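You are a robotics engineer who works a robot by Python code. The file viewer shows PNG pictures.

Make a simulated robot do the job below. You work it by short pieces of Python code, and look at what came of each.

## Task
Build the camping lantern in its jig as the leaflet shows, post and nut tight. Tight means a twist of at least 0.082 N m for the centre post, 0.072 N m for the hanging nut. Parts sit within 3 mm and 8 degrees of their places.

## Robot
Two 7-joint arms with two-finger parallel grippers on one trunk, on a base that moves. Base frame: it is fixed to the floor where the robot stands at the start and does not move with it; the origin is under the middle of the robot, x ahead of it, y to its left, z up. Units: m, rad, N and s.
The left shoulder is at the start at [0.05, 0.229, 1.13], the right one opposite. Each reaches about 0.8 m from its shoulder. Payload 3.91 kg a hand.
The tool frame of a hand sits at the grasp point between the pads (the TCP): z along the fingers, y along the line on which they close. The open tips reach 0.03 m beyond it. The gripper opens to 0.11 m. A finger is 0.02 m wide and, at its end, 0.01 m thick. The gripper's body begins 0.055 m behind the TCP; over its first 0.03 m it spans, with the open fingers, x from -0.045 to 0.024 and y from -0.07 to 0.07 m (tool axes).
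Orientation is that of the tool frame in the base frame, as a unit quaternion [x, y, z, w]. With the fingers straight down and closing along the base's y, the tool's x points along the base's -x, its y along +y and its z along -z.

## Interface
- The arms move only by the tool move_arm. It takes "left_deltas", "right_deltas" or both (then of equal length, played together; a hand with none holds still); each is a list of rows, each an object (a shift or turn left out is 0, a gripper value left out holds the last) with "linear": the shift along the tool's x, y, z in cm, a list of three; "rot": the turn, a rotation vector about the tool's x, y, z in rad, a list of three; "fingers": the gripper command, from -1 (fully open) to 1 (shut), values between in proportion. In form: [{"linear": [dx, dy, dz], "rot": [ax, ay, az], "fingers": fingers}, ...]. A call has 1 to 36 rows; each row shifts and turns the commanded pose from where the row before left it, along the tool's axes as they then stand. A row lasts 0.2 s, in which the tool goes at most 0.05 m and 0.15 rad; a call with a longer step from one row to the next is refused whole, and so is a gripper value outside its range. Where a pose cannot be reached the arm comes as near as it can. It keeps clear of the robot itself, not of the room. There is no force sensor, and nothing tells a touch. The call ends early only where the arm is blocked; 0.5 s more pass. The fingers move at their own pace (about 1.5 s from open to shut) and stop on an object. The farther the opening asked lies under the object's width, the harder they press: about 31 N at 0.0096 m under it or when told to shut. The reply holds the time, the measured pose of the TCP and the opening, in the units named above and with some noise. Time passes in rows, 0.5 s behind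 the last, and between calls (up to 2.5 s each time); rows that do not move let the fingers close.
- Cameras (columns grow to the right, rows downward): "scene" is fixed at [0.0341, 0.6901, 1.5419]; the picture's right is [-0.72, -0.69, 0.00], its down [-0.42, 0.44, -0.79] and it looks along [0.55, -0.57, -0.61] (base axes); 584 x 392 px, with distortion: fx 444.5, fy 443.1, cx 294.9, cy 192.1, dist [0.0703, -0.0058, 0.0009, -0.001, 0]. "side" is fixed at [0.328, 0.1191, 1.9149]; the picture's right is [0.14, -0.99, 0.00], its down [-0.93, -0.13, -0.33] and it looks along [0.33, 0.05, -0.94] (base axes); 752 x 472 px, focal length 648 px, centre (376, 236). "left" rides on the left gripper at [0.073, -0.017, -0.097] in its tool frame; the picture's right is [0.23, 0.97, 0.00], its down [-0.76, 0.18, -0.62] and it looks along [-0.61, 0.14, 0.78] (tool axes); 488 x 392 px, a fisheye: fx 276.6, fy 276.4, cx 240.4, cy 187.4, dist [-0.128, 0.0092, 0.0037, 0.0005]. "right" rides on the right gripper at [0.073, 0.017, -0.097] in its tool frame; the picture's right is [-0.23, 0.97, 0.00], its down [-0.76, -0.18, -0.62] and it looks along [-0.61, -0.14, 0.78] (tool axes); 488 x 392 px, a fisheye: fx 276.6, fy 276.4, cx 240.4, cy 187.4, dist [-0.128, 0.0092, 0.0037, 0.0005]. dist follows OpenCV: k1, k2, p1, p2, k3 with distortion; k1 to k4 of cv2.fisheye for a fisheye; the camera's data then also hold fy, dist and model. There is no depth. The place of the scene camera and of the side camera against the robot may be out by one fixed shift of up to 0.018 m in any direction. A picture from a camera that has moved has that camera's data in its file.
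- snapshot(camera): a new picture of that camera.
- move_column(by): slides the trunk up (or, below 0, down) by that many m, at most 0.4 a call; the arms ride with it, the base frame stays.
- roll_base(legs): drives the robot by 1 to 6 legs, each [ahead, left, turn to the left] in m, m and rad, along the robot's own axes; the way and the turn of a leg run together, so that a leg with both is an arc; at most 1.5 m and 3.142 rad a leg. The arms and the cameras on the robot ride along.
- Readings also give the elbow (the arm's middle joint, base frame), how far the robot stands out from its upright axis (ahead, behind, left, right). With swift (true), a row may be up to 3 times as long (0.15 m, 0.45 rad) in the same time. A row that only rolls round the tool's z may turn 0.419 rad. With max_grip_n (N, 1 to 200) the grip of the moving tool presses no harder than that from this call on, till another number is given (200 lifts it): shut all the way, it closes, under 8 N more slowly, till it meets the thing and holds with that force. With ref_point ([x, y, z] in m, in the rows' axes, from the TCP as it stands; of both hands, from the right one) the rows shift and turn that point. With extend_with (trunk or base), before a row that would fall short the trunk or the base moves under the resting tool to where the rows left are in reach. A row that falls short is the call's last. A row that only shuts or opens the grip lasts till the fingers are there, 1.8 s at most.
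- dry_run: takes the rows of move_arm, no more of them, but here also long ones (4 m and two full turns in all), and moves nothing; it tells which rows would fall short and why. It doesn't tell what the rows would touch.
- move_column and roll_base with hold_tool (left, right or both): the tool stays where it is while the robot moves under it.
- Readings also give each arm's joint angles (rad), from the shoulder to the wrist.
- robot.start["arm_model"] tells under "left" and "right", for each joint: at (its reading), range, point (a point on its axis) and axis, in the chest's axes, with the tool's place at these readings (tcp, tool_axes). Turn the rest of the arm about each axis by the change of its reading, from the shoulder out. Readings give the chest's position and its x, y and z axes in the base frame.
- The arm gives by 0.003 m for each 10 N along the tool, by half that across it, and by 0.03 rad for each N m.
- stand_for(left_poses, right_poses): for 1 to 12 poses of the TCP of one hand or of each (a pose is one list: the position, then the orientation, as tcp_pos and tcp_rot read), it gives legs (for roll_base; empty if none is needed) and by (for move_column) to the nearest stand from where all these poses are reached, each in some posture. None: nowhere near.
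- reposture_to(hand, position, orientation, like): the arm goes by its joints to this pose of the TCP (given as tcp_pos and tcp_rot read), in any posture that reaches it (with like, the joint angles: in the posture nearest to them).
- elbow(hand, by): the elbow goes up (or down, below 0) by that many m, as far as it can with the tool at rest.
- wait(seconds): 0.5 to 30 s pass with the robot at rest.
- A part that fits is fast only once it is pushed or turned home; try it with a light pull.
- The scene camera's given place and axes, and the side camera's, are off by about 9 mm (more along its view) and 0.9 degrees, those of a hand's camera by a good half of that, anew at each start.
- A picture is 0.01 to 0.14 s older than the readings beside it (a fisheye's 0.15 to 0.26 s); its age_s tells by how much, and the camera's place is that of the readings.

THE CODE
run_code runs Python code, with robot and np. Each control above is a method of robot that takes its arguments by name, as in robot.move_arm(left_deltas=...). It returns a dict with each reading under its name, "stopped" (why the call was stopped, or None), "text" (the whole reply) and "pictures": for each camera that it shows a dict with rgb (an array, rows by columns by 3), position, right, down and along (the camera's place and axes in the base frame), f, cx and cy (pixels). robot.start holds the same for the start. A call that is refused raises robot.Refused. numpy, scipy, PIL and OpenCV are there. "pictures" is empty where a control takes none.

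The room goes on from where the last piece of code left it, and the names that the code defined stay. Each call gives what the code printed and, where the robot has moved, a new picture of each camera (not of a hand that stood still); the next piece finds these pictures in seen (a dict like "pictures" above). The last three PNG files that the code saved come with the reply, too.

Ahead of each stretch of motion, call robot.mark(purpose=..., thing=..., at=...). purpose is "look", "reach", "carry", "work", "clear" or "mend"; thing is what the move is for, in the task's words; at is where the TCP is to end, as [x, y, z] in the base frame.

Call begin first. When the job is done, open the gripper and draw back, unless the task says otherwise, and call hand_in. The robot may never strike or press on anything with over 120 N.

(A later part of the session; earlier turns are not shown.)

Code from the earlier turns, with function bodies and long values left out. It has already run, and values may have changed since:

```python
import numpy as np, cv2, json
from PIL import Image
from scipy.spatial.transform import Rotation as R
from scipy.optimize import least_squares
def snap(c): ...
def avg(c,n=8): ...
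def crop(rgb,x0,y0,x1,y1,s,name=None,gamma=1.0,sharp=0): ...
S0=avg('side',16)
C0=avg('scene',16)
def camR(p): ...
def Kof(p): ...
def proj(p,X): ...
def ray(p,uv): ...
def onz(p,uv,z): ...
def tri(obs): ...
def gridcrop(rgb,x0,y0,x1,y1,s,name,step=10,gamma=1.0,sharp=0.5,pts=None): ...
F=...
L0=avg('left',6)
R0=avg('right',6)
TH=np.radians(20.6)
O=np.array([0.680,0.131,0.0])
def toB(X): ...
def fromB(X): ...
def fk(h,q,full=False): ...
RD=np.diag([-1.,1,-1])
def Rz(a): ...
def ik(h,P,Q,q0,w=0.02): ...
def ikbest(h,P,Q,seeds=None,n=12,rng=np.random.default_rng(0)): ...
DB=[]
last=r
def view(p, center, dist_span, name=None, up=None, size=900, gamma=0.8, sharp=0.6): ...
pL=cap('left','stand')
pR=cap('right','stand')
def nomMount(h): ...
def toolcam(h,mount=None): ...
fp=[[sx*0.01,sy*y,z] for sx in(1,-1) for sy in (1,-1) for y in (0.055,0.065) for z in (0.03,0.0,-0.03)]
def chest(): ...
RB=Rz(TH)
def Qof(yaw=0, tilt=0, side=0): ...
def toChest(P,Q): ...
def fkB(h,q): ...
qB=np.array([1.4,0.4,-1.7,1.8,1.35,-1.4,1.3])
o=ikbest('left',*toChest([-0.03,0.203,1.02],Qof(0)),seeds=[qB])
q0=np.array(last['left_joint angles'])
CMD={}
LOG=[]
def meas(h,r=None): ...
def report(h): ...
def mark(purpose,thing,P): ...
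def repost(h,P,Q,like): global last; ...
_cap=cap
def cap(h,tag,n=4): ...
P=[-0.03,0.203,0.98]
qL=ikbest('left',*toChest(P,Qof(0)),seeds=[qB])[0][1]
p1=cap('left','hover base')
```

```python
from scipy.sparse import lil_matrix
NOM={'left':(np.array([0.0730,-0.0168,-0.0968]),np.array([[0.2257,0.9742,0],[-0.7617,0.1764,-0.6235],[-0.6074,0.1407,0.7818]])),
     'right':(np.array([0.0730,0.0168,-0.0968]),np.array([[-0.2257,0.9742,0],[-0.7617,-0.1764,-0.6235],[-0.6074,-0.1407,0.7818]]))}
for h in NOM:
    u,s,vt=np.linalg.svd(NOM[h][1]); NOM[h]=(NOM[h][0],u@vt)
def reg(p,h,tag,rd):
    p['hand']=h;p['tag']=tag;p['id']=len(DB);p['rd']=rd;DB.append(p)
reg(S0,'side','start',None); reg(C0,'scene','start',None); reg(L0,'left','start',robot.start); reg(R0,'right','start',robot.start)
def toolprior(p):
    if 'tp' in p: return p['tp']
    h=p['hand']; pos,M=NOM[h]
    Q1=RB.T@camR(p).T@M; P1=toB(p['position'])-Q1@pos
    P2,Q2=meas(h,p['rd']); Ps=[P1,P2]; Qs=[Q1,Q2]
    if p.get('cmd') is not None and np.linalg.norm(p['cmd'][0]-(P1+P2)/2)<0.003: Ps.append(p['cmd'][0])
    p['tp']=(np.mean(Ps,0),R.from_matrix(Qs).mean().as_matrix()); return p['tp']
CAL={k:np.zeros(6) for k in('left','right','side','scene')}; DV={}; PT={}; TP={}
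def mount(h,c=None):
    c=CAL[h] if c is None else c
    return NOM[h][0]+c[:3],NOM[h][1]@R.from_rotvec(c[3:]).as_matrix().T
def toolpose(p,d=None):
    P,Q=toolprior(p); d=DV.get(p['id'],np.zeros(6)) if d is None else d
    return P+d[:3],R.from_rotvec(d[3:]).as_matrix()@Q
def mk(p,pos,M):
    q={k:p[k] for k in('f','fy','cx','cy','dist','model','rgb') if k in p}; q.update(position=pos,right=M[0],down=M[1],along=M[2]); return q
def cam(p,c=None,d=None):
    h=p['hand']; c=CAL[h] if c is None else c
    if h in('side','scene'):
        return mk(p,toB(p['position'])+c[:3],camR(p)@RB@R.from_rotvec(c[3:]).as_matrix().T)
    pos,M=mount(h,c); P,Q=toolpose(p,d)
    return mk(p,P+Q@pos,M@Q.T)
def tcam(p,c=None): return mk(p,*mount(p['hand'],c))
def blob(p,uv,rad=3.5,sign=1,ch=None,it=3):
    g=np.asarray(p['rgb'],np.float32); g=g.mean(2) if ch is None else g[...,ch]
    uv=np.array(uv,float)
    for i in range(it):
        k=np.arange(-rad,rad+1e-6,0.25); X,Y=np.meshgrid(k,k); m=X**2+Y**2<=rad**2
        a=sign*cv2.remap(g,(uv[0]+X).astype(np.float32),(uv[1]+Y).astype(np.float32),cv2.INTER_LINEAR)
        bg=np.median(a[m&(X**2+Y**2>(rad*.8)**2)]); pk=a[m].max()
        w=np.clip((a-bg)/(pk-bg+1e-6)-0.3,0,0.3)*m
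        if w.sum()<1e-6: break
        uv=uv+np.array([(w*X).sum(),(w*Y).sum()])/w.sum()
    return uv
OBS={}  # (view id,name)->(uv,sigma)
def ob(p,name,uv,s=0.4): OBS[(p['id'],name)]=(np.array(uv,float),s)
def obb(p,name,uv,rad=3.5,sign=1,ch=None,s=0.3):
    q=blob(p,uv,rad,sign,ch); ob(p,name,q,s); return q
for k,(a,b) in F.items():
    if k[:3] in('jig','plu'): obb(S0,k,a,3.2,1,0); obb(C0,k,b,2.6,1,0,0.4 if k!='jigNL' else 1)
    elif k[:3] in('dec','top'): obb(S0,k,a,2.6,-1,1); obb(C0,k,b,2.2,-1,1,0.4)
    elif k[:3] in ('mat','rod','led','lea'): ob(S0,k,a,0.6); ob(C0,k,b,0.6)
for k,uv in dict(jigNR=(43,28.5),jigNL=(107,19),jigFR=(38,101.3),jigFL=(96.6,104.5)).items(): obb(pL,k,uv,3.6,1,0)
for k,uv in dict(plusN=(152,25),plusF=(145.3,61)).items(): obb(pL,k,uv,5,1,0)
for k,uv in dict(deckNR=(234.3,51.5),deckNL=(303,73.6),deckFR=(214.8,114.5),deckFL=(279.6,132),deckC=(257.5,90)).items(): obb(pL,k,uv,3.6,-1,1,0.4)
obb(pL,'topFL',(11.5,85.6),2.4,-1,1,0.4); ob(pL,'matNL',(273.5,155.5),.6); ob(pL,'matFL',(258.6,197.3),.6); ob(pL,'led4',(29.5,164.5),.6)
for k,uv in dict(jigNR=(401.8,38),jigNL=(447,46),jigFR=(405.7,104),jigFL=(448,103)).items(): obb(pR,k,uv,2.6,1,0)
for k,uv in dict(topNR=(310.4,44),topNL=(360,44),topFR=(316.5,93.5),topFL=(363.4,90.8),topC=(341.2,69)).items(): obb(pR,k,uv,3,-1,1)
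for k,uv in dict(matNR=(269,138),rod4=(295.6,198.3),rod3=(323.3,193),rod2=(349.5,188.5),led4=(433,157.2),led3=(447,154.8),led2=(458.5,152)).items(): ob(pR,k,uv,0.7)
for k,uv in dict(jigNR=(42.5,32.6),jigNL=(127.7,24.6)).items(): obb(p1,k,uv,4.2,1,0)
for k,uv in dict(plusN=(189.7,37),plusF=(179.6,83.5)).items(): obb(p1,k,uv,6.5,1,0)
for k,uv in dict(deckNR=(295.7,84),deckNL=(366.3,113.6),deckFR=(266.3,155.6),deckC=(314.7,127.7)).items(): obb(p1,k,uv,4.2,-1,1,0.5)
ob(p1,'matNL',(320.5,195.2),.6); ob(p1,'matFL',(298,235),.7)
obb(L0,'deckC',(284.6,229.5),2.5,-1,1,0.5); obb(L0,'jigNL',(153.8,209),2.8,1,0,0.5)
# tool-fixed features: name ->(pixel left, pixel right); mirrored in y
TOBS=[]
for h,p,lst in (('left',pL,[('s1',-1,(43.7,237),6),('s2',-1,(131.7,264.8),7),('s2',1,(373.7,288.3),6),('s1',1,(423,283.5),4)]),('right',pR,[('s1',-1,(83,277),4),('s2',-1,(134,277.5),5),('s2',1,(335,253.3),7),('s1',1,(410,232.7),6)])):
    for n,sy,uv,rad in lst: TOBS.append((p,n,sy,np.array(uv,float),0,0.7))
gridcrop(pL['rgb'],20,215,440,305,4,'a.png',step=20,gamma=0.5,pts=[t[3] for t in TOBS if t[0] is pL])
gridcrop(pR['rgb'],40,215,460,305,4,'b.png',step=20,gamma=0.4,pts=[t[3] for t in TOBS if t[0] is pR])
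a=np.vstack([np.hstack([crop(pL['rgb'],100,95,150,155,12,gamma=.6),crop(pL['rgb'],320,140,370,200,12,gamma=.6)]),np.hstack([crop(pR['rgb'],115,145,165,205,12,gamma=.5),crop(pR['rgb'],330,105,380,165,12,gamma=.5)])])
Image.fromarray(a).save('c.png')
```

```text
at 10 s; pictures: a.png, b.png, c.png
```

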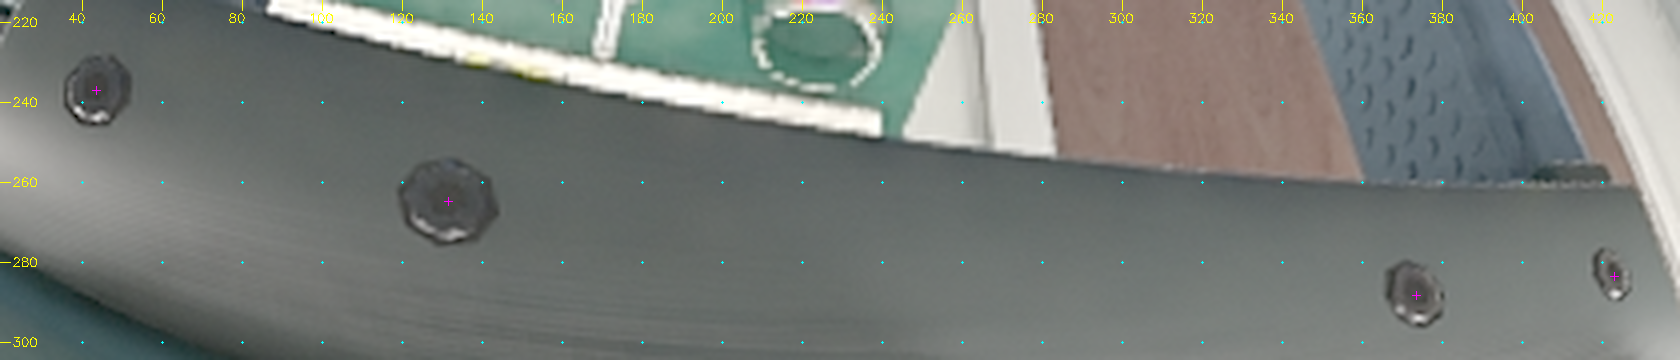

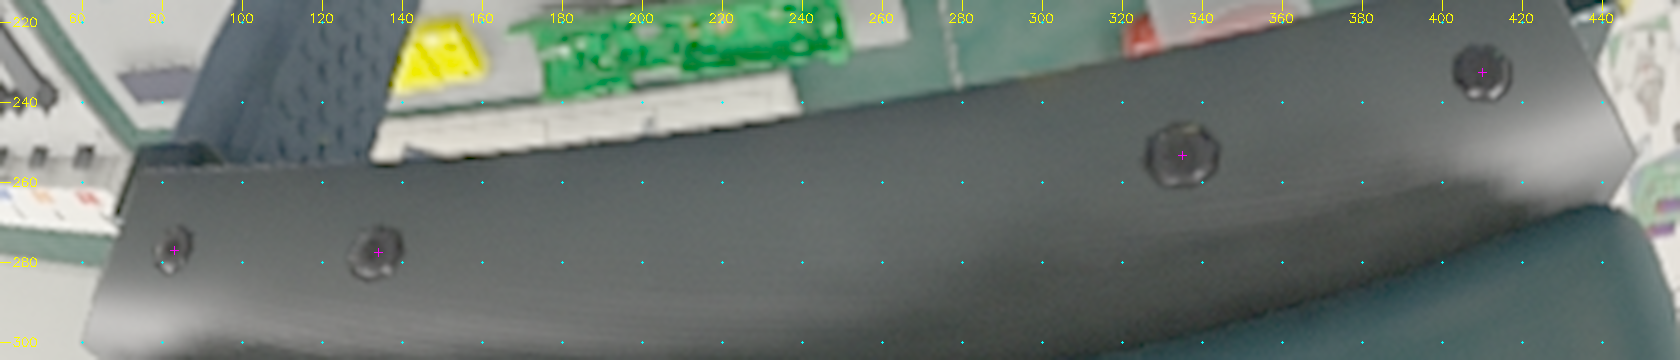

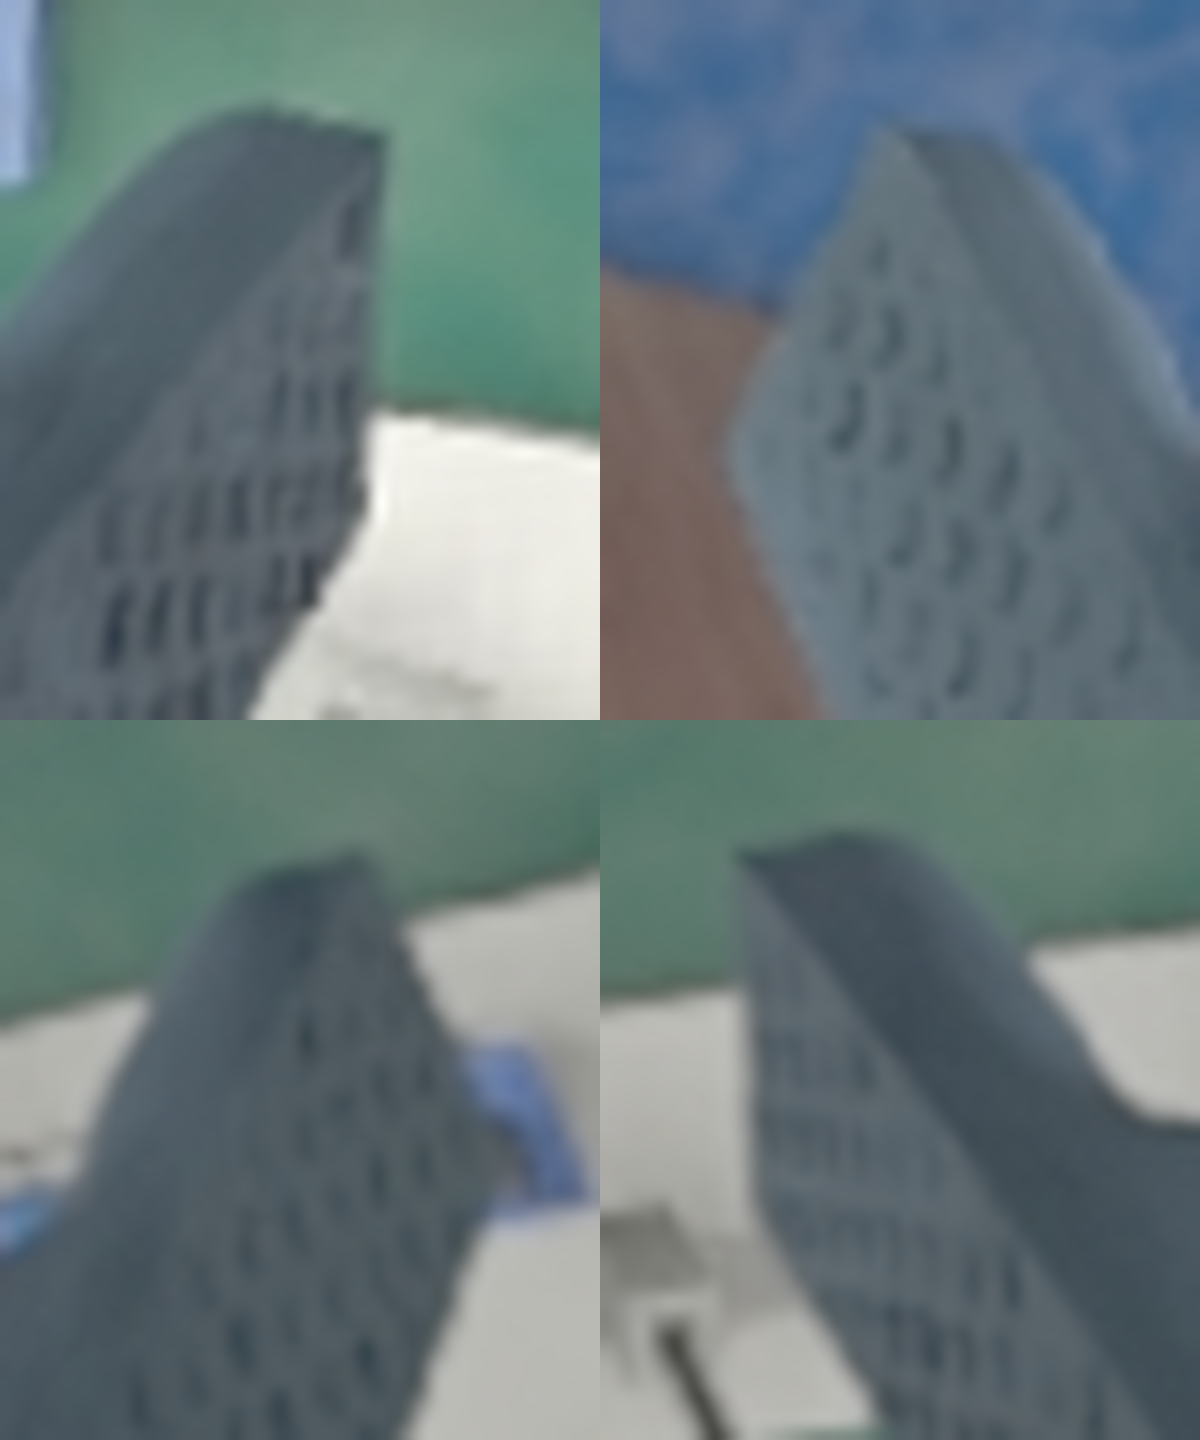

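```python
TOBS=[t for t in TOBS if t[1] in('s1','s2')]
for p,lst in ((pL,[('tn',-1,(131.8,105.8)),('tf',-1,(130.5,137)),('tn',1,(343.7,149.7)),('tf',1,(330,177))]),(pR,[('tn',-1,(144.9,155.3)),('tf',-1,(155.9,184.9)),('tn',1,(340.8,115.6)),('tf',1,(342.2,144.5))])):
    for n,sy,uv in lst: TOBS.append((p,n,sy,np.array(uv,float),0.11,0.7))
TPAR=np.array([0.024,0.05,-0.062,0.025,0.01,0.0,0.03])
def tpoint(n,sy,w,t):
    if n=='s1': return np.array([t[0],sy*t[1],t[2]])
    if n=='s2': return np.array([t[0],sy*t[3],t[2]])
    return np.array([t[4]*(1 if n=='tn' else -1),sy*(w/2+t[5]),t[6]])
LEVEL=[(['jigFL','jigFR','jigNR','jigNL'],1e-4),(['deckFL','deckFR','deckNR','deckNL'],2e-4),(['topFL','topFR','topNR','topNL'],1e-4),(['matFL','matNL','matNR'],2e-4),(['plusF','plusN'],1e-4),(['rod1','rod2','rod3','rod4'],3e-4),(['led1','led2','led3','led4'],3e-4)]
SQUARE=[['jigFL','jigFR','jigNR','jigNL'],['deckFL','deckFR','deckNR','deckNL'],['topFL','topFR','topNR','topNL']]
def BA(verbose=True):
    global TPAR
    names=sorted({n for (_,n) in OBS}); names=[n for n in names if sum(1 for k in OBS if k[1]==n)>=2]
    for n in names:
        if n not in PT: PT[n]=tri([(cam(DB[i]),uv) for (i,m),(uv,s) in OBS.items() if m==n])[0]
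    vids=sorted({i for (i,n) in OBS if n in names}); hv=[i for i in vids if DB[i]['hand'] in NOM]
    ck=['left','right','side','scene']; ni={n:i for i,n in enumerate(names)}
    x0=np.concatenate([CAL[k] for k in ck]+[TPAR]+[DV.get(i,np.zeros(6)) for i in hv]+[PT[n] for n in names])
    o=31+6*len(hv)
    by={i:[(n,)+OBS[(i,n)] for n in names if (i,n) in OBS] for i in vids}
    byA={i:(np.array([ni[t[0]] for t in by[i]]),np.array([t[1] for t in by[i]]),np.array([t[2] for t in by[i]])) for i in vids}
    def f(x,det=False):
        c={k:x[6*j:6*j+6] for j,k in enumerate(ck)}; t=x[24:31]; d={i:x[31+6*j:37+6*j] for j,i in enumerate(hv)}; X=x[o:].reshape(-1,3); r=[]; D={}
        for i in vids:
            p=DB[i]; ix,uv,s=byA[i]; e=proj(cam(p,c[p['hand']],d.get(i)),X[ix])-uv; D[i]=e; r.append((e/s[:,None]).ravel())
        te=[]
        for h in NOM:
            T=[q for q in TOBS if q[0]['hand']==h]
            e=proj(tcam(T[0][0],c[h]),[tpoint(n,sy,w,t) for p,n,sy,uv,w,s in T])-np.array([q[3] for q in T]); te.append(e); r.append((e/np.array([q[5] for q in T])[:,None]).ravel())
        for k in ck: r.append(c[k]/(np.r_[[0.004]*3,[0.007]*3] if k in NOM else np.r_[[0.012]*3,[0.012]*3]))
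        r.append((t[4:]-[0.01,0,0.03])/[0.0007,0.0007,0.0005])
        for i in hv: r.append(d[i]/(np.r_[[0.0005]*3,[0.0015]*3]*(2 if DB[i]['tag'] in('start','stand') else 1)))
        for g,s in LEVEL:
            z=np.array([X[ni[n],2] for n in g if n in ni])
            if len(z)>1: r.append((z-z.mean())/s)
        for g in SQUARE:
            if all(n in ni for n in g):
                q=X[[ni[n] for n in g],:2]; q=q-q.mean(0); r.append((np.c_[q[:,1],-q[:,0]]-np.roll(q,-1,0)).ravel()/2e-4)
        return (D,te) if det else np.concatenate(r)
    s=least_squares(f,x0,x_scale=1e-3,loss='soft_l1',f_scale=2.0,max_nfev=25); x=s.x
    for j,k in enumerate(ck): CAL[k]=x[6*j:6*j+6]
    TPAR=x[24:31]
    for j,i in enumerate(hv): DV[i]=x[31+6*j:37+6*j]
    for n in names: PT[n]=x[o+3*ni[n]:o+3*ni[n]+3]
    cov=np.linalg.pinv(s.jac.T@s.jac); sd=np.sqrt(np.diag(cov))
    if verbose:
        print('cost',s.cost,len(s.fun)-len(x))
        for j,k in enumerate(ck): print(k,np.round(CAL[k]*1e3,1),np.round(sd[6*j:6*j+6]*1e3,1))
        print('tool',np.round(TPAR*1e3,1)); D,te=f(x,True); print('tool rms',[round(float(np.sqrt((e**2).mean())),2) for e in te])
        for i in vids: print(i,DB[i]['hand'],DB[i]['tag'],'rms',round(float(np.sqrt((D[i]**2).mean())),2),np.round(DV.get(i,np.zeros(0))*1e3,1),[(by[i][j][0],np.round(D[i][j],1).tolist()) for j in range(len(by[i])) if np.abs(D[i][j]).max()>3*by[i][j][2]])
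BA()
for n in PT: print(n,np.round(PT[n]*1e3,1))
```

```text
cost 38.161261944151434 192
left [ -9.1   1.4   8.1  -9.1  -1.2 -10.6] [0.9 0.4 1.5 2.  3.2 2.2]
right [ 0.1 -2.2 -1.8 -5.9  3.1 -1.5] [1.  0.5 1.6 2.3 3.5 2.6]
side [-3.2  7.  -4.5  6.2 -1.7 -6.2] [5.6 5.1 3.5 4.2 5.1 2.4]
scene [  6.1  12.1  -0.9   6.5  -6.4 -14.8] [4.  3.1 4.8 3.1 4.7 2.6]
tool [ 23.7  45.1 -64.   24.7   9.4   0.7  29.9]
tool rms [0.3, 1.1]
0 left stand rms 0.18 [-0.3 -1.3 -0.6 -0.1  2.7 -0.6] []
1 right stand rms 0.16 [-0.1 -1.6  0.1 -1.8  0.1  1.5] []
2 left hover base rms 0.15 [ 0.2 -1.5  0.1  0.8 -0.7  0.3] []
3 side start rms 0.13 [] []
4 scene start rms 0.18 [] []
5 left start rms 0.14 [-0.4 -0.3 -0.1 -0.9  1.2 -0.9] []
deckC [ 10.1 297.4 806. ]
deckFL [ 55.4 338.1 819.8]
deckFR [ 50.5 252.1 819.9]
deckNL [-30.5 343.  819.8]
deckNR [-35.5 257.1 819.9]
jigFL [ 64.1  77.8 807.6]
jigFR [ 62.7 -54.3 807.6]
jigNL [-67.9  79.2 807.6]
jigNR [-69.3 -52.9 807.6]
leafBL [301.8 344.4 799. ]
leafBR [295.5 -78.  800.7]
led1 [137.2 100.3 884.1]
led2 [136.8  58.7 884.1]
led3 [136.4  17.2 884.1]
led4 [135.6 -24.7 884.1]
matFL [182.7 345.7 801.6]
matNL [102.4 346.1 801.6]
matNR [  96.2 -324.3  801.6]
plusF [ -4.6 146.8 802.2]
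plusN [-56.8 147.1 802.2]
rod1 [ 139.6 -177.1  914.7]
rod2 [ 139.  -218.6  914.7]
rod3 [ 138.4 -260.3  914.7]
rod4 [ 137.9 -302.1  914.7]
topC [ -12.5 -188.1  814. ]
topFL [  32.5 -147.1  803.4]
topFR [  28.6 -233.   803.4]
topNL [ -53.4 -143.2  803.4]
topNR [ -57.3 -229.1  803.4]
at 10 s; pictures: none, as the robot has not moved
```

```python
def reframe(newO,newTH):
    global O,TH,RB
    cm={h:(fromB(P),RB@Q) for h,(P,Q) in CMD.items()}; pc={p['id']:(fromB(p['cmd'][0]),RB@p['cmd'][1]) for p in DB if p.get('cmd') is not None}; pt={n:fromB(X) for n,X in PT.items()}
    O=np.array([newO[0],newO[1],0.]); TH=newTH; RB=Rz(TH)
    for h,(P,Q) in cm.items(): CMD[h]=(toB(P),RB.T@Q)
    for i,(P,Q) in pc.items(): DB[i]['cmd']=(toB(P),RB.T@Q)
    for n,X in pt.items(): PT[n]=toB(X)
    for p in DB: p.pop('tp',None)
reframe(fromB(np.mean([PT[n] for n in SQUARE[0]],0)),np.radians(20.0))
BA()
for p,n,sy,uv,w,s in TOBS: print(p['hand'],n,sy,np.round(proj(tcam(p),tpoint(n,sy,w,TPAR))[0]-uv,1))
def ortho(p,z,u0,u1,v0,v1,res=0.00015,name=None,gamma=0.8,grid=0.01,lines=None,c=None):
    # top view on the plane z: up = +u, left = +v
    c=c or cam(p); us=np.arange(u1,u0,-res); vs=np.arange(v1,v0,-res); U,Vv=np.meshgrid(us,vs,indexing='ij')
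    uv=proj(c,np.c_[U.ravel(),Vv.ravel(),np.full(U.size,z)]).reshape(U.shape+(2,)).astype(np.float32)
    a=cv2.remap(np.asarray(c['rgb'],np.float32),uv[...,0],uv[...,1],cv2.INTER_LANCZOS4); a=(255*(np.clip(a,0,255)/255)**gamma).astype(np.uint8)
    if grid:
        for u in np.arange(np.ceil(u0/grid)*grid,u1,grid):
            Y=int(round((u1-u)/res)); cv2.putText(a,'%d'%round(u*1e3),(2,Y+4),0,0.42,(255,0,255),1)
            for v in np.arange(np.ceil(v0/grid)*grid,v1,grid): cv2.circle(a,(int(round((v1-v)/res)),Y),1,(255,0,255),-1)
        for v in np.arange(np.ceil(v0/grid)*grid,v1,grid): cv2.putText(a,'%d'%round(v*1e3),(int((v1-v)/res)-14,12),0,0.42,(255,0,255),1)
    if name: Image.fromarray(a).save(name)
    return a
a=[ortho(p,0.834,-0.095,0.04,0.08,0.215,res=0.0002) for p in (pL,p1,S0,C0)]
Image.fromarray(np.vstack([np.hstack(a[:2]),np.hstack(a[2:])])).save('a.png')
```

```text
cost 33.066883246903714 192
left [ -9.    1.3   7.9  -9.3  -0.9 -11. ] [0.9 0.4 1.6 2.  3.2 2.2]
right [ 0.2 -2.1 -2.  -5.8  3.1 -1.5] [1.  0.5 1.7 2.3 3.5 2.6]
side [-3.1  8.2 -4.9  6.3 -1.5 -5.9] [5.6 5.1 3.2 4.2 5.1 2.3]
scene [  5.9  12.7  -0.9   6.8  -6.2 -14.4] [4.  2.9 4.7 3.1 4.7 2.6]
tool [ 23.7  45.3 -64.1  24.8   9.4   0.8  29.9]
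tool rms [0.3, 1.11]
0 left stand rms 0.18 [-0.3 -0.2 -0.5  0.4  2.7 -0.6] []
1 right stand rms 0.16 [-0.1  0.1  0.  -1.8  0.   1.6] []
2 left hover base rms 0.16 [ 0.2 -0.   0.2  0.5 -0.7  0.2] []
3 side start rms 0.13 [] []
4 scene start rms 0.18 [] []
5 left start rms 0.13 [-0.3  0.  -0.1  0.   1.   0.1] []
left s1 -1 [-0.  -0.1]
left s2 -1 [-0.   0.2]
left s2 1 [-0.1 -0.2]
left s1 1 [-0.2 -0.2]
right s1 -1 [-0.1  0.1]
right s2 -1 [-0.2  0.4]
right s2 1 [-0.1  0. ]
right s1 1 [-0.1 -0.2]
left tn -1 [ 0.2 -0.3]
left tf -1 [-0.4  0.8]
left tn 1 [0.1 0. ]
left tf 1 [ 0.5 -0.1]
right tn -1 [-0.   0.1]
right tf -1 [ 0.8 -4.3]
right tn 1 [-0.1  0.2]
right tf 1 [0.1 0.7]
at 10 s; pictures: a.png
```

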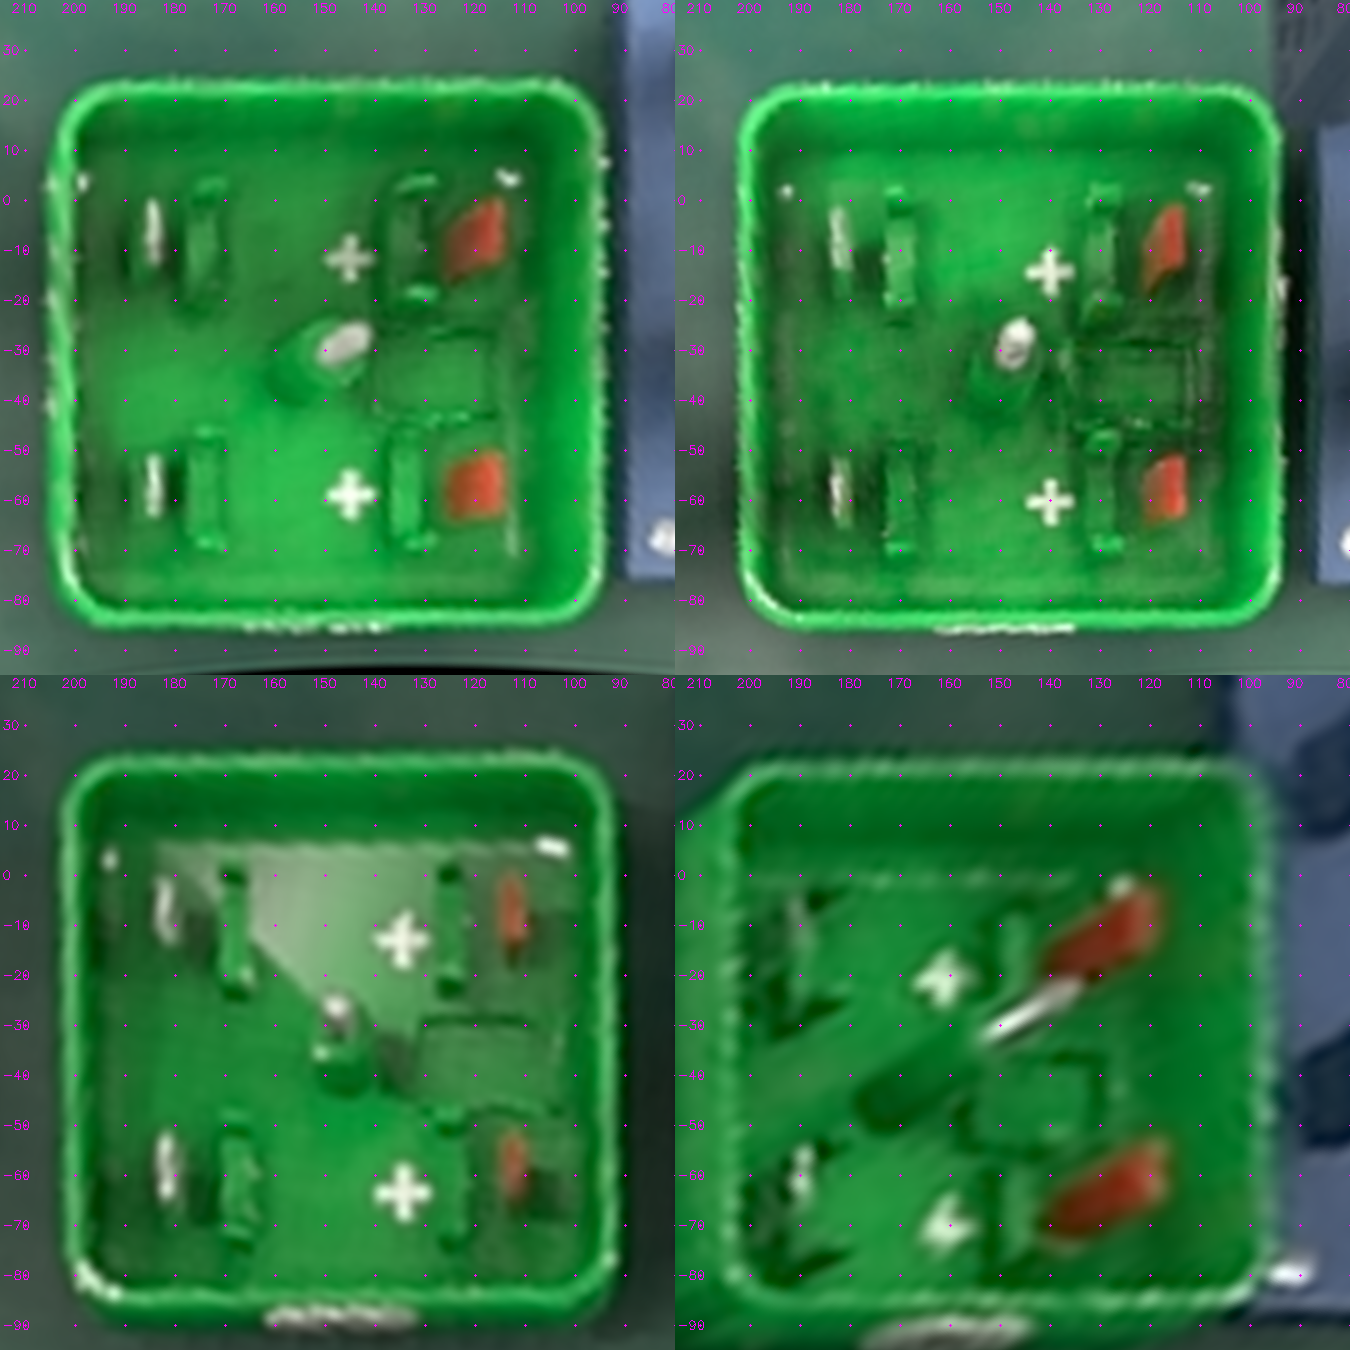

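```python
TOBS=[t for t in TOBS if not(t[0] is pR and t[1]=='tf' and t[2]==-1)]
BA(False)
def onplane(c,uv,n,d):
    r=ray(c,uv); n=np.array(n,float); t=(d-c['position']@n)/(r@n); return c['position']+r*t[:,None]
print(onplane(tcam(pL),[(131.8,105.8),(121,103.5),(115,106),(97,127),(84,129),(60,157),(36,188),(66,208),(28,189)],[1,0,0],0.0094)*1e3)
print(onplane(tcam(pR),[(340.8,115.6),(351,114),(356,116),(374,137),(385,138),(428,196)],[1,0,0],0.0094)*1e3)
def g_of(w): return float(np.clip(1-2*w/0.11,-1,1))
def rows_from(h,poses,grips):
    P,Q=CMD[h]; rows=[]
    for (P2,Q2),g in zip(poses,grips):
        row={'linear':[float(x) for x in Q.T@(P2-P)*100],'rot':[float(x) for x in R.from_matrix(Q.T@Q2).as_rotvec()]}
        if g is not None: row['fingers']=float(g)
        rows.append(row); P,Q=P2,Q2
    return rows
def plan(h,pts,Q1=None,w=None,v=0.04,vend=0.008,v0=0.012,acc=0.012,rad=0.04,rot=(0.0,1.0),dyaw=None,wat=0.0):
    """flowing path through pts (corners rounded); turn spread over the fraction rot of its length; fingers go to width w from fraction wat"""
    P0,Q0=CMD[h]; Q1=Q0 if Q1 is None else Q1; W=[P0]+[np.array(p,float) for p in pts]; path=[W[0]]
    for i in range(1,len(W)-1):
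        a,b,c=W[i-1],W[i],W[i+1]; la,lc=np.linalg.norm(b-a),np.linalg.norm(c-b)
        ri=rad[i-1] if hasattr(rad,'__len__') else rad
        ra=min(ri,la*(0.5 if i>1 else 0.9)); rc=min(ri,lc*(0.5 if i<len(W)-2 else 0.9))
        A=b+(a-b)*ra/max(la,1e-9); C=b+(c-b)*rc/max(lc,1e-9)
        for t in np.linspace(0,1,12): path.append((1-t)**2*A+2*t*(1-t)*b+t*t*C)
    path.append(W[-1]); path=np.array(path); S=np.r_[0,np.cumsum(np.linalg.norm(np.diff(path,axis=0),axis=1))]; L=max(S[-1],1e-9)
    if dyaw is None:
        rv=R.from_matrix(Q1@Q0.T).as_rotvec(); Qf=lambda f:R.from_rotvec(rv*f).as_matrix()@Q0; ang=np.linalg.norm(rv)
    else:
        a=np.radians(dyaw); rv=R.from_matrix((Rz(a)@Q0).T@Q1).as_rotvec(); Qf=lambda f:Rz(a*f)@Q0@R.from_rotvec(rv*f).as_matrix(); ang=abs(a)+np.linalg.norm(rv)
    s=np.linspace(0,L,400); fr=np.clip((s/L-rot[0])/(rot[1]-rot[0]),0,1)
    vv=np.minimum(v,np.minimum(np.sqrt(v0**2+2*acc*s),np.sqrt(vend**2+2*acc*(L-s))))
    dt=np.maximum(np.diff(s)/((vv[1:]+vv[:-1])/2),np.diff(fr)*ang/0.14); T=np.r_[0,np.cumsum(dt)]; n=max(1,int(np.ceil(T[-1]-1e-6)))
    poses=[];gr=[]
    for k in range(1,n+1):
        sk=np.interp(T[-1]*k/n,T,s); f=np.clip((sk/L-rot[0])/(rot[1]-rot[0]),0,1)
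        poses.append((np.array([np.interp(sk,S,path[:,j]) for j in range(3)]),Qf(f))); gr.append(g_of(w) if (w is not None and sk/L>=wat) else None)
    poses[-1]=(W[-1],Q1)
    return poses,gr
def run(plans,dry=False,**kw):
    global last
    n=max(len(p[0]) for p in plans.values())
    for h,(ps,gs) in plans.items():
        while len(ps)<n: ps.append(ps[-1]); gs.append(None)
    for k in range(0,n,36):
        a={h+'_deltas':rows_from(h,ps[k:k+36],gs[k:k+36]) for h,(ps,gs) in plans.items()}
        if dry: print(n,'rows',robot.dry_run(**a)['text']); return
        last=robot.move_arm(**a,**kw); LOG.append(last['text'])
        for h,(ps,gs) in plans.items():
            CMD[h]=ps[min(k+36,n)-1]
        if last['stopped']: print('STOPPED',last['text']); break
    for h in plans: report(h)
def go(h,pts,Q1=None,w=None,dry=False,kw={},**k): run({h:plan(h,pts,Q1,w,**k)},dry,**kw)
def grip(h,w,n=1,**kw): run({h:([CMD[h]]*n,[g_of(w)]*n)},**kw)
go('left',[[-0.031,0.2015,0.885]],Qof(0.3),w=0.02,dry=True)
```

```text
[[  9.4    -55.7626  29.3851]
 [  9.4    -62.4921  30.6854]
 [  9.4    -64.384   26.9101]
 [  9.4    -63.5748   4.0852]
 [  9.4    -69.0678   1.0624]
 [  9.4    -69.1238 -20.5339]
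 [  9.4    -69.75   -38.7049]
 [  9.4    -53.2181 -43.0891]
 [  9.4    -73.1348 -40.2007]]
[[  9.4     55.7438  29.8091]
 [  9.4     62.1681  30.2028]
 [  9.4     64.0204  27.0312]
 [  9.4     64.2471   3.1968]
 [  9.4     69.5681   0.9676]
 [  9.4     69.8224 -41.192 ]]
5 rows every row is in reach
at 10 s; pictures: scene, side
```

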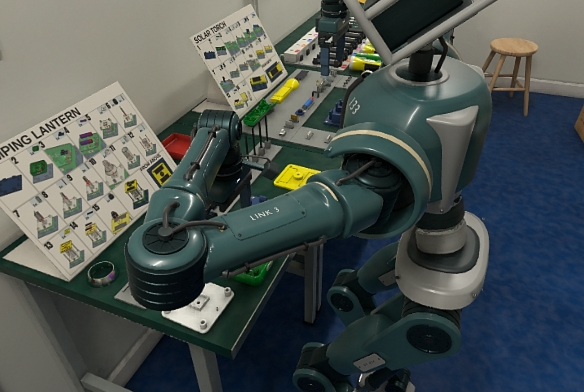

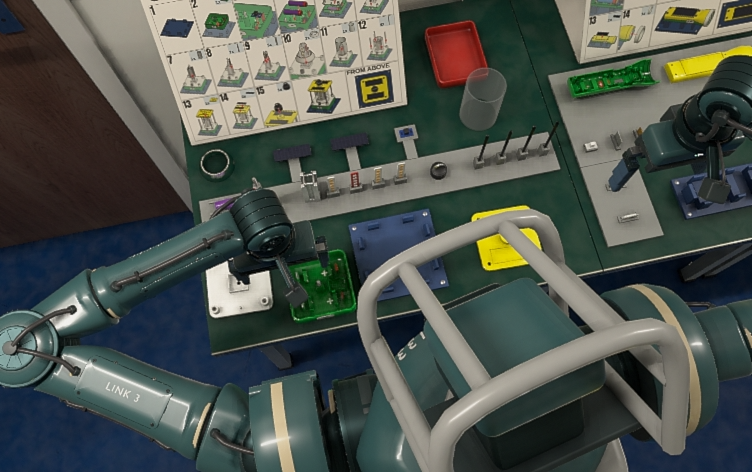

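```python
mark('reach','lantern base tray',[-0.031,0.2015,0.842])
go('left',[[-0.031,0.2015,0.882]],Qof(0.3),w=0.018,v=0.02)
p2=cap('left','above wall')
gridcrop(p2['rgb'],0,0,420,260,4,'a.png',step=20,gamma=0.8,pts=proj(cam(p2),[PT[n] for n in PT]))
ortho(p2,0.834,-0.095,0.04,0.08,0.215,name='b.png')
```

```text
left t 11.5 cmd [-0.031   0.2015  0.882 ] meas-cmd mm [ 0.1  0.2 -1.5] rot mrad [-2.  2. -0.] w 0.0178 q [1.574, 1.087, -1.806, 2.363, 1.405, -1.407, 1.288] stopped None
at 12 s; pictures: scene, left, side, a.png, b.png
```

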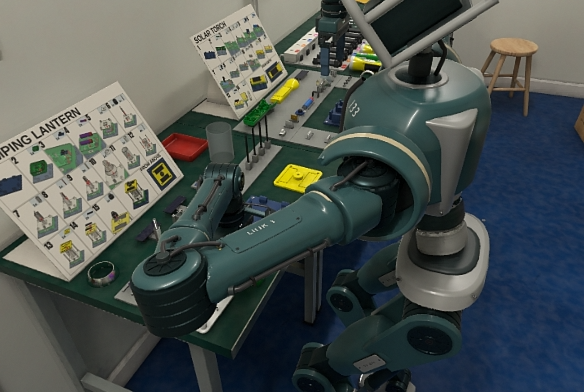

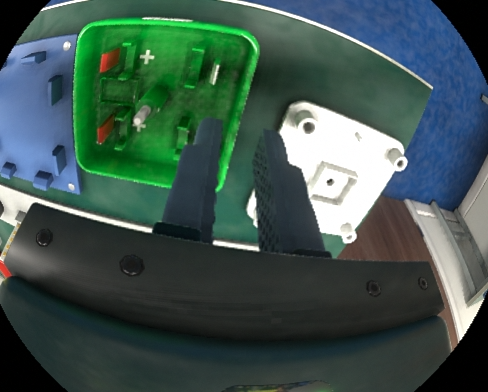

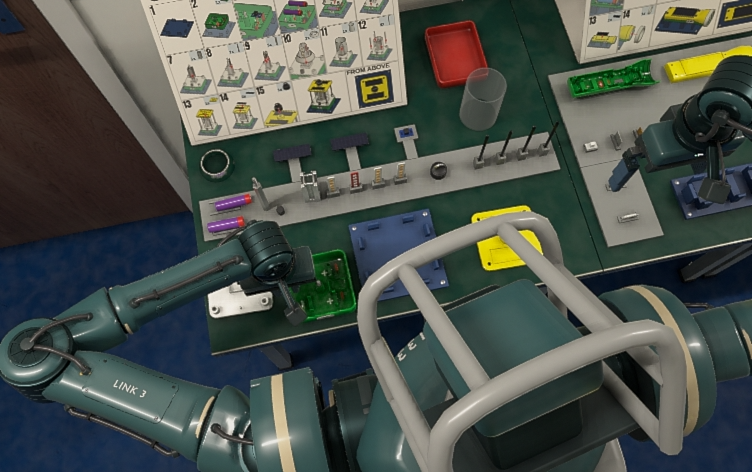

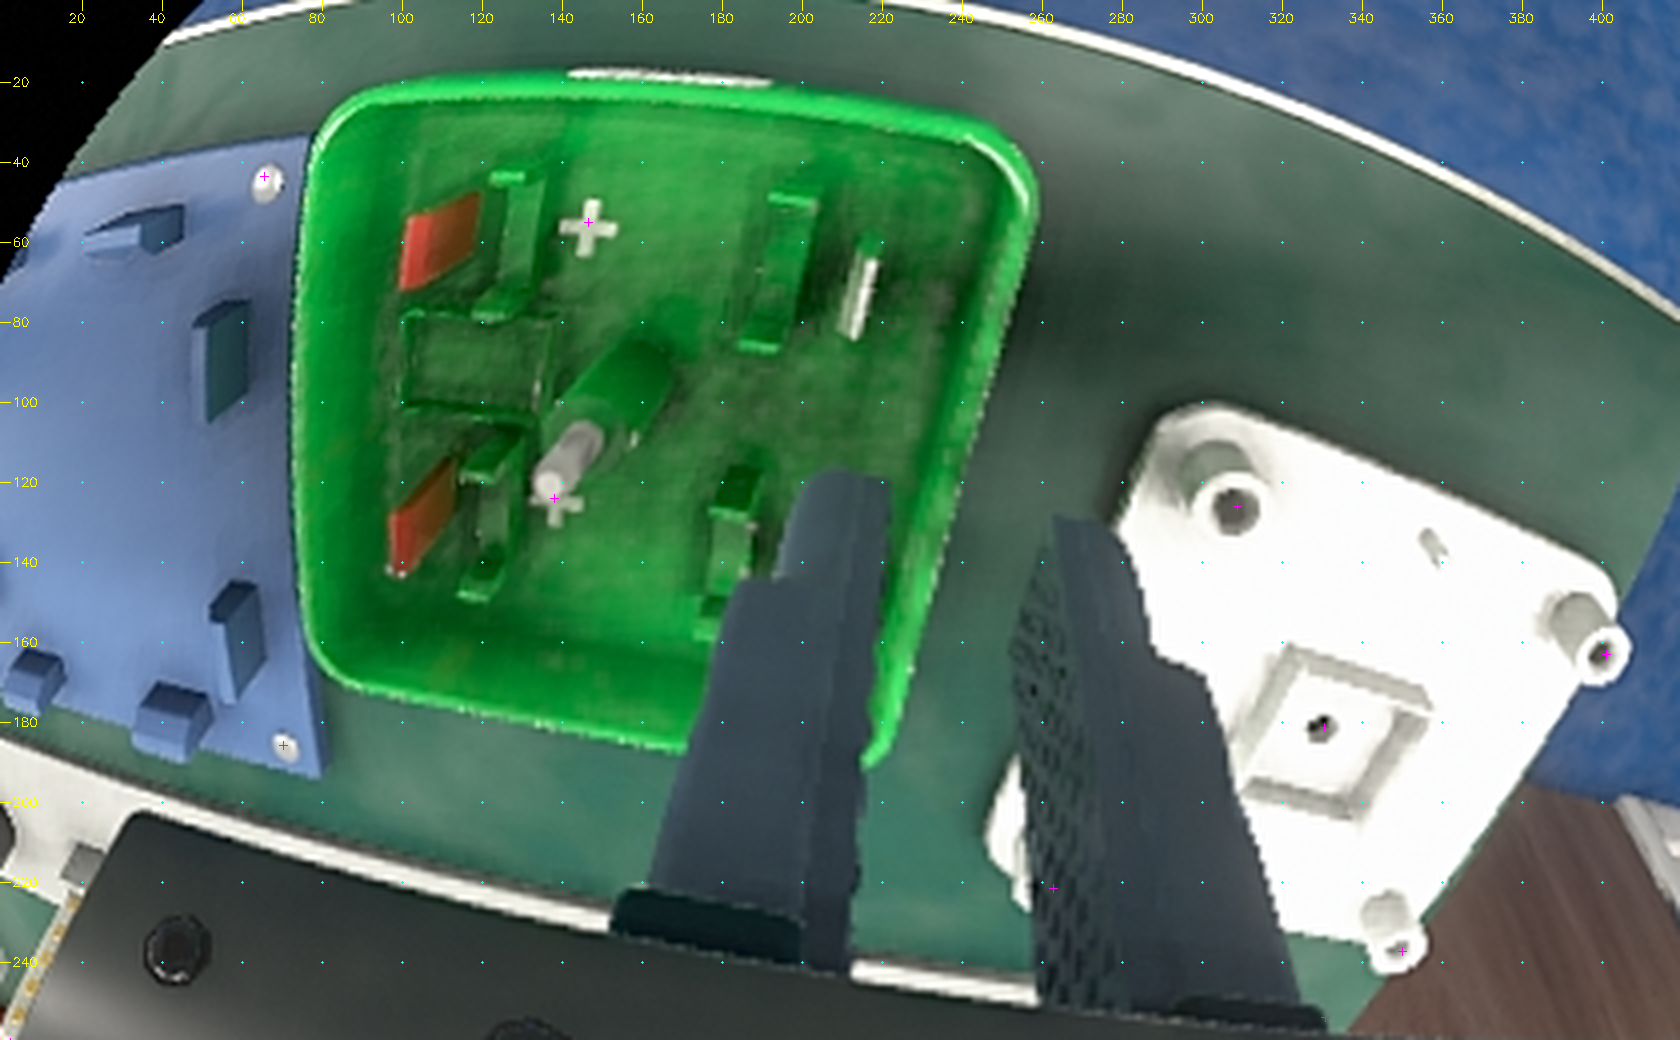

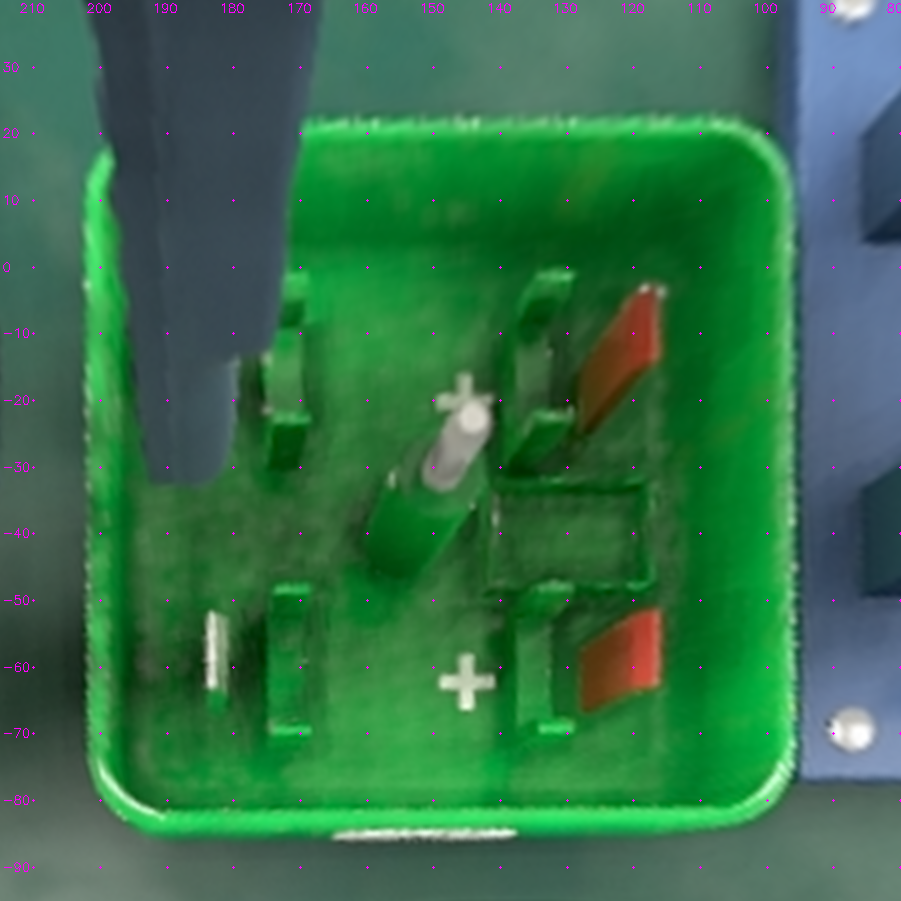

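```python
obb(p2,'jigNL',(66.3,45.2),6,1,0); obb(p2,'jigFL',(70.7,186),5,1,0); obb(p2,'plusN',(146.5,56.4),9,1,0)
ob(p2,'deckNR',(307.3,126.5),.5); ob(p2,'deckNL',(400.2,163.2),.5); ob(p2,'deckFL',(348.7,237.2),.7); obb(p2,'deckC',(329.8,181.3),6,-1,1,0.5)
TOBS+=[(p2,'tn',-1,np.array([222.0,119.2]),0.0178,0.7),(p2,'tn',1,np.array([263.3,128.3]),0.0178,0.7),(p2,'tf',1,np.array([251.5,162.5]),0.0178,1.0)]
ob(p2,'stud',(137,120.3),.6); ob(p1,'stud',(188,72.3),.6); ob(pL,'stud',(146,48.7),.7); ob(C0,'stud',(245.6,248.3),.7); ob(S0,'stud',(317.8,281.5),.7)
BA(); print(PT['stud'],[ (n,np.round(PT[n]*1e3,1)) for n in SQUARE[0]+['plusF','plusN','deckC']])
a=[ortho(p,0.831,-0.095,0.04,0.08,0.215,res=0.0002) for p in (pL,p1,S0,p2)]
Image.fromarray(np.vstack([np.hstack(a[:2]),np.hstack(a[2:])])).save('a.png')
a=[ortho(p,0.806,-0.08,0.08,-0.08,0.08,res=0.00025,gamma=0.7) for p in (pL,pR,S0,C0)]
Image.fromarray(np.vstack([np.hstack(a[:2]),np.hstack(a[2:])])).save('b.png')
```

```text
cost 30.59506236141888 217
left [ -8.3   1.1   6.9  -9.4  -1.5 -11.6] [0.5 0.3 0.9 1.9 2.5 2.1]
right [ 1.1 -1.9 -3.  -3.9  0.7 -1.4] [0.6 0.4 0.9 2.2 3.1 2.6]
side [-4.7  6.8 -3.   7.1 -2.6 -5.1] [5.4 5.  3.  4.1 5.  2.3]
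scene [  3.7  14.3  -0.2   6.3  -7.9 -14. ] [3.8 2.6 4.6 3.  4.6 2.5]
tool [ 24.1  45.6 -65.   25.    9.5   1.2  30. ]
tool rms [0.66, 0.23]
0 left stand rms 0.18 [ 0.  -0.1 -0.8  0.7  2.1 -0.4] []
1 right stand rms 0.15 [-0.1 -0.2 -0.  -2.1  0.3  1.2] []
2 left hover base rms 0.17 [ 0.6  0.  -0.2  0.5 -1.3  0.3] []
3 side start rms 0.13 [] []
4 scene start rms 0.18 [] []
5 left start rms 0.12 [-0.4  0.  -0.2 -0.   1.5  0. ] []
7 left above wall rms 0.2 [-0.4  0.   0.5 -0.1  0.3 -0.1] []
[-0.0294  0.1471  0.8456] [('jigFL', array([ 66.3,  67.2, 808. ])), ('jigFR', array([ 66.4, -65. , 808. ])), ('jigNR', array([-65.9, -65.1, 808. ])), ('jigNL', array([-65.9,  67.2, 808. ])), ('plusF', array([ -3.3, 135.6, 802.4])), ('plusN', array([-55.6, 135.3, 802.4])), ('deckC', array([  9.7, 286.6, 806.4]))]
at 12 s; pictures: a.png, b.png
```

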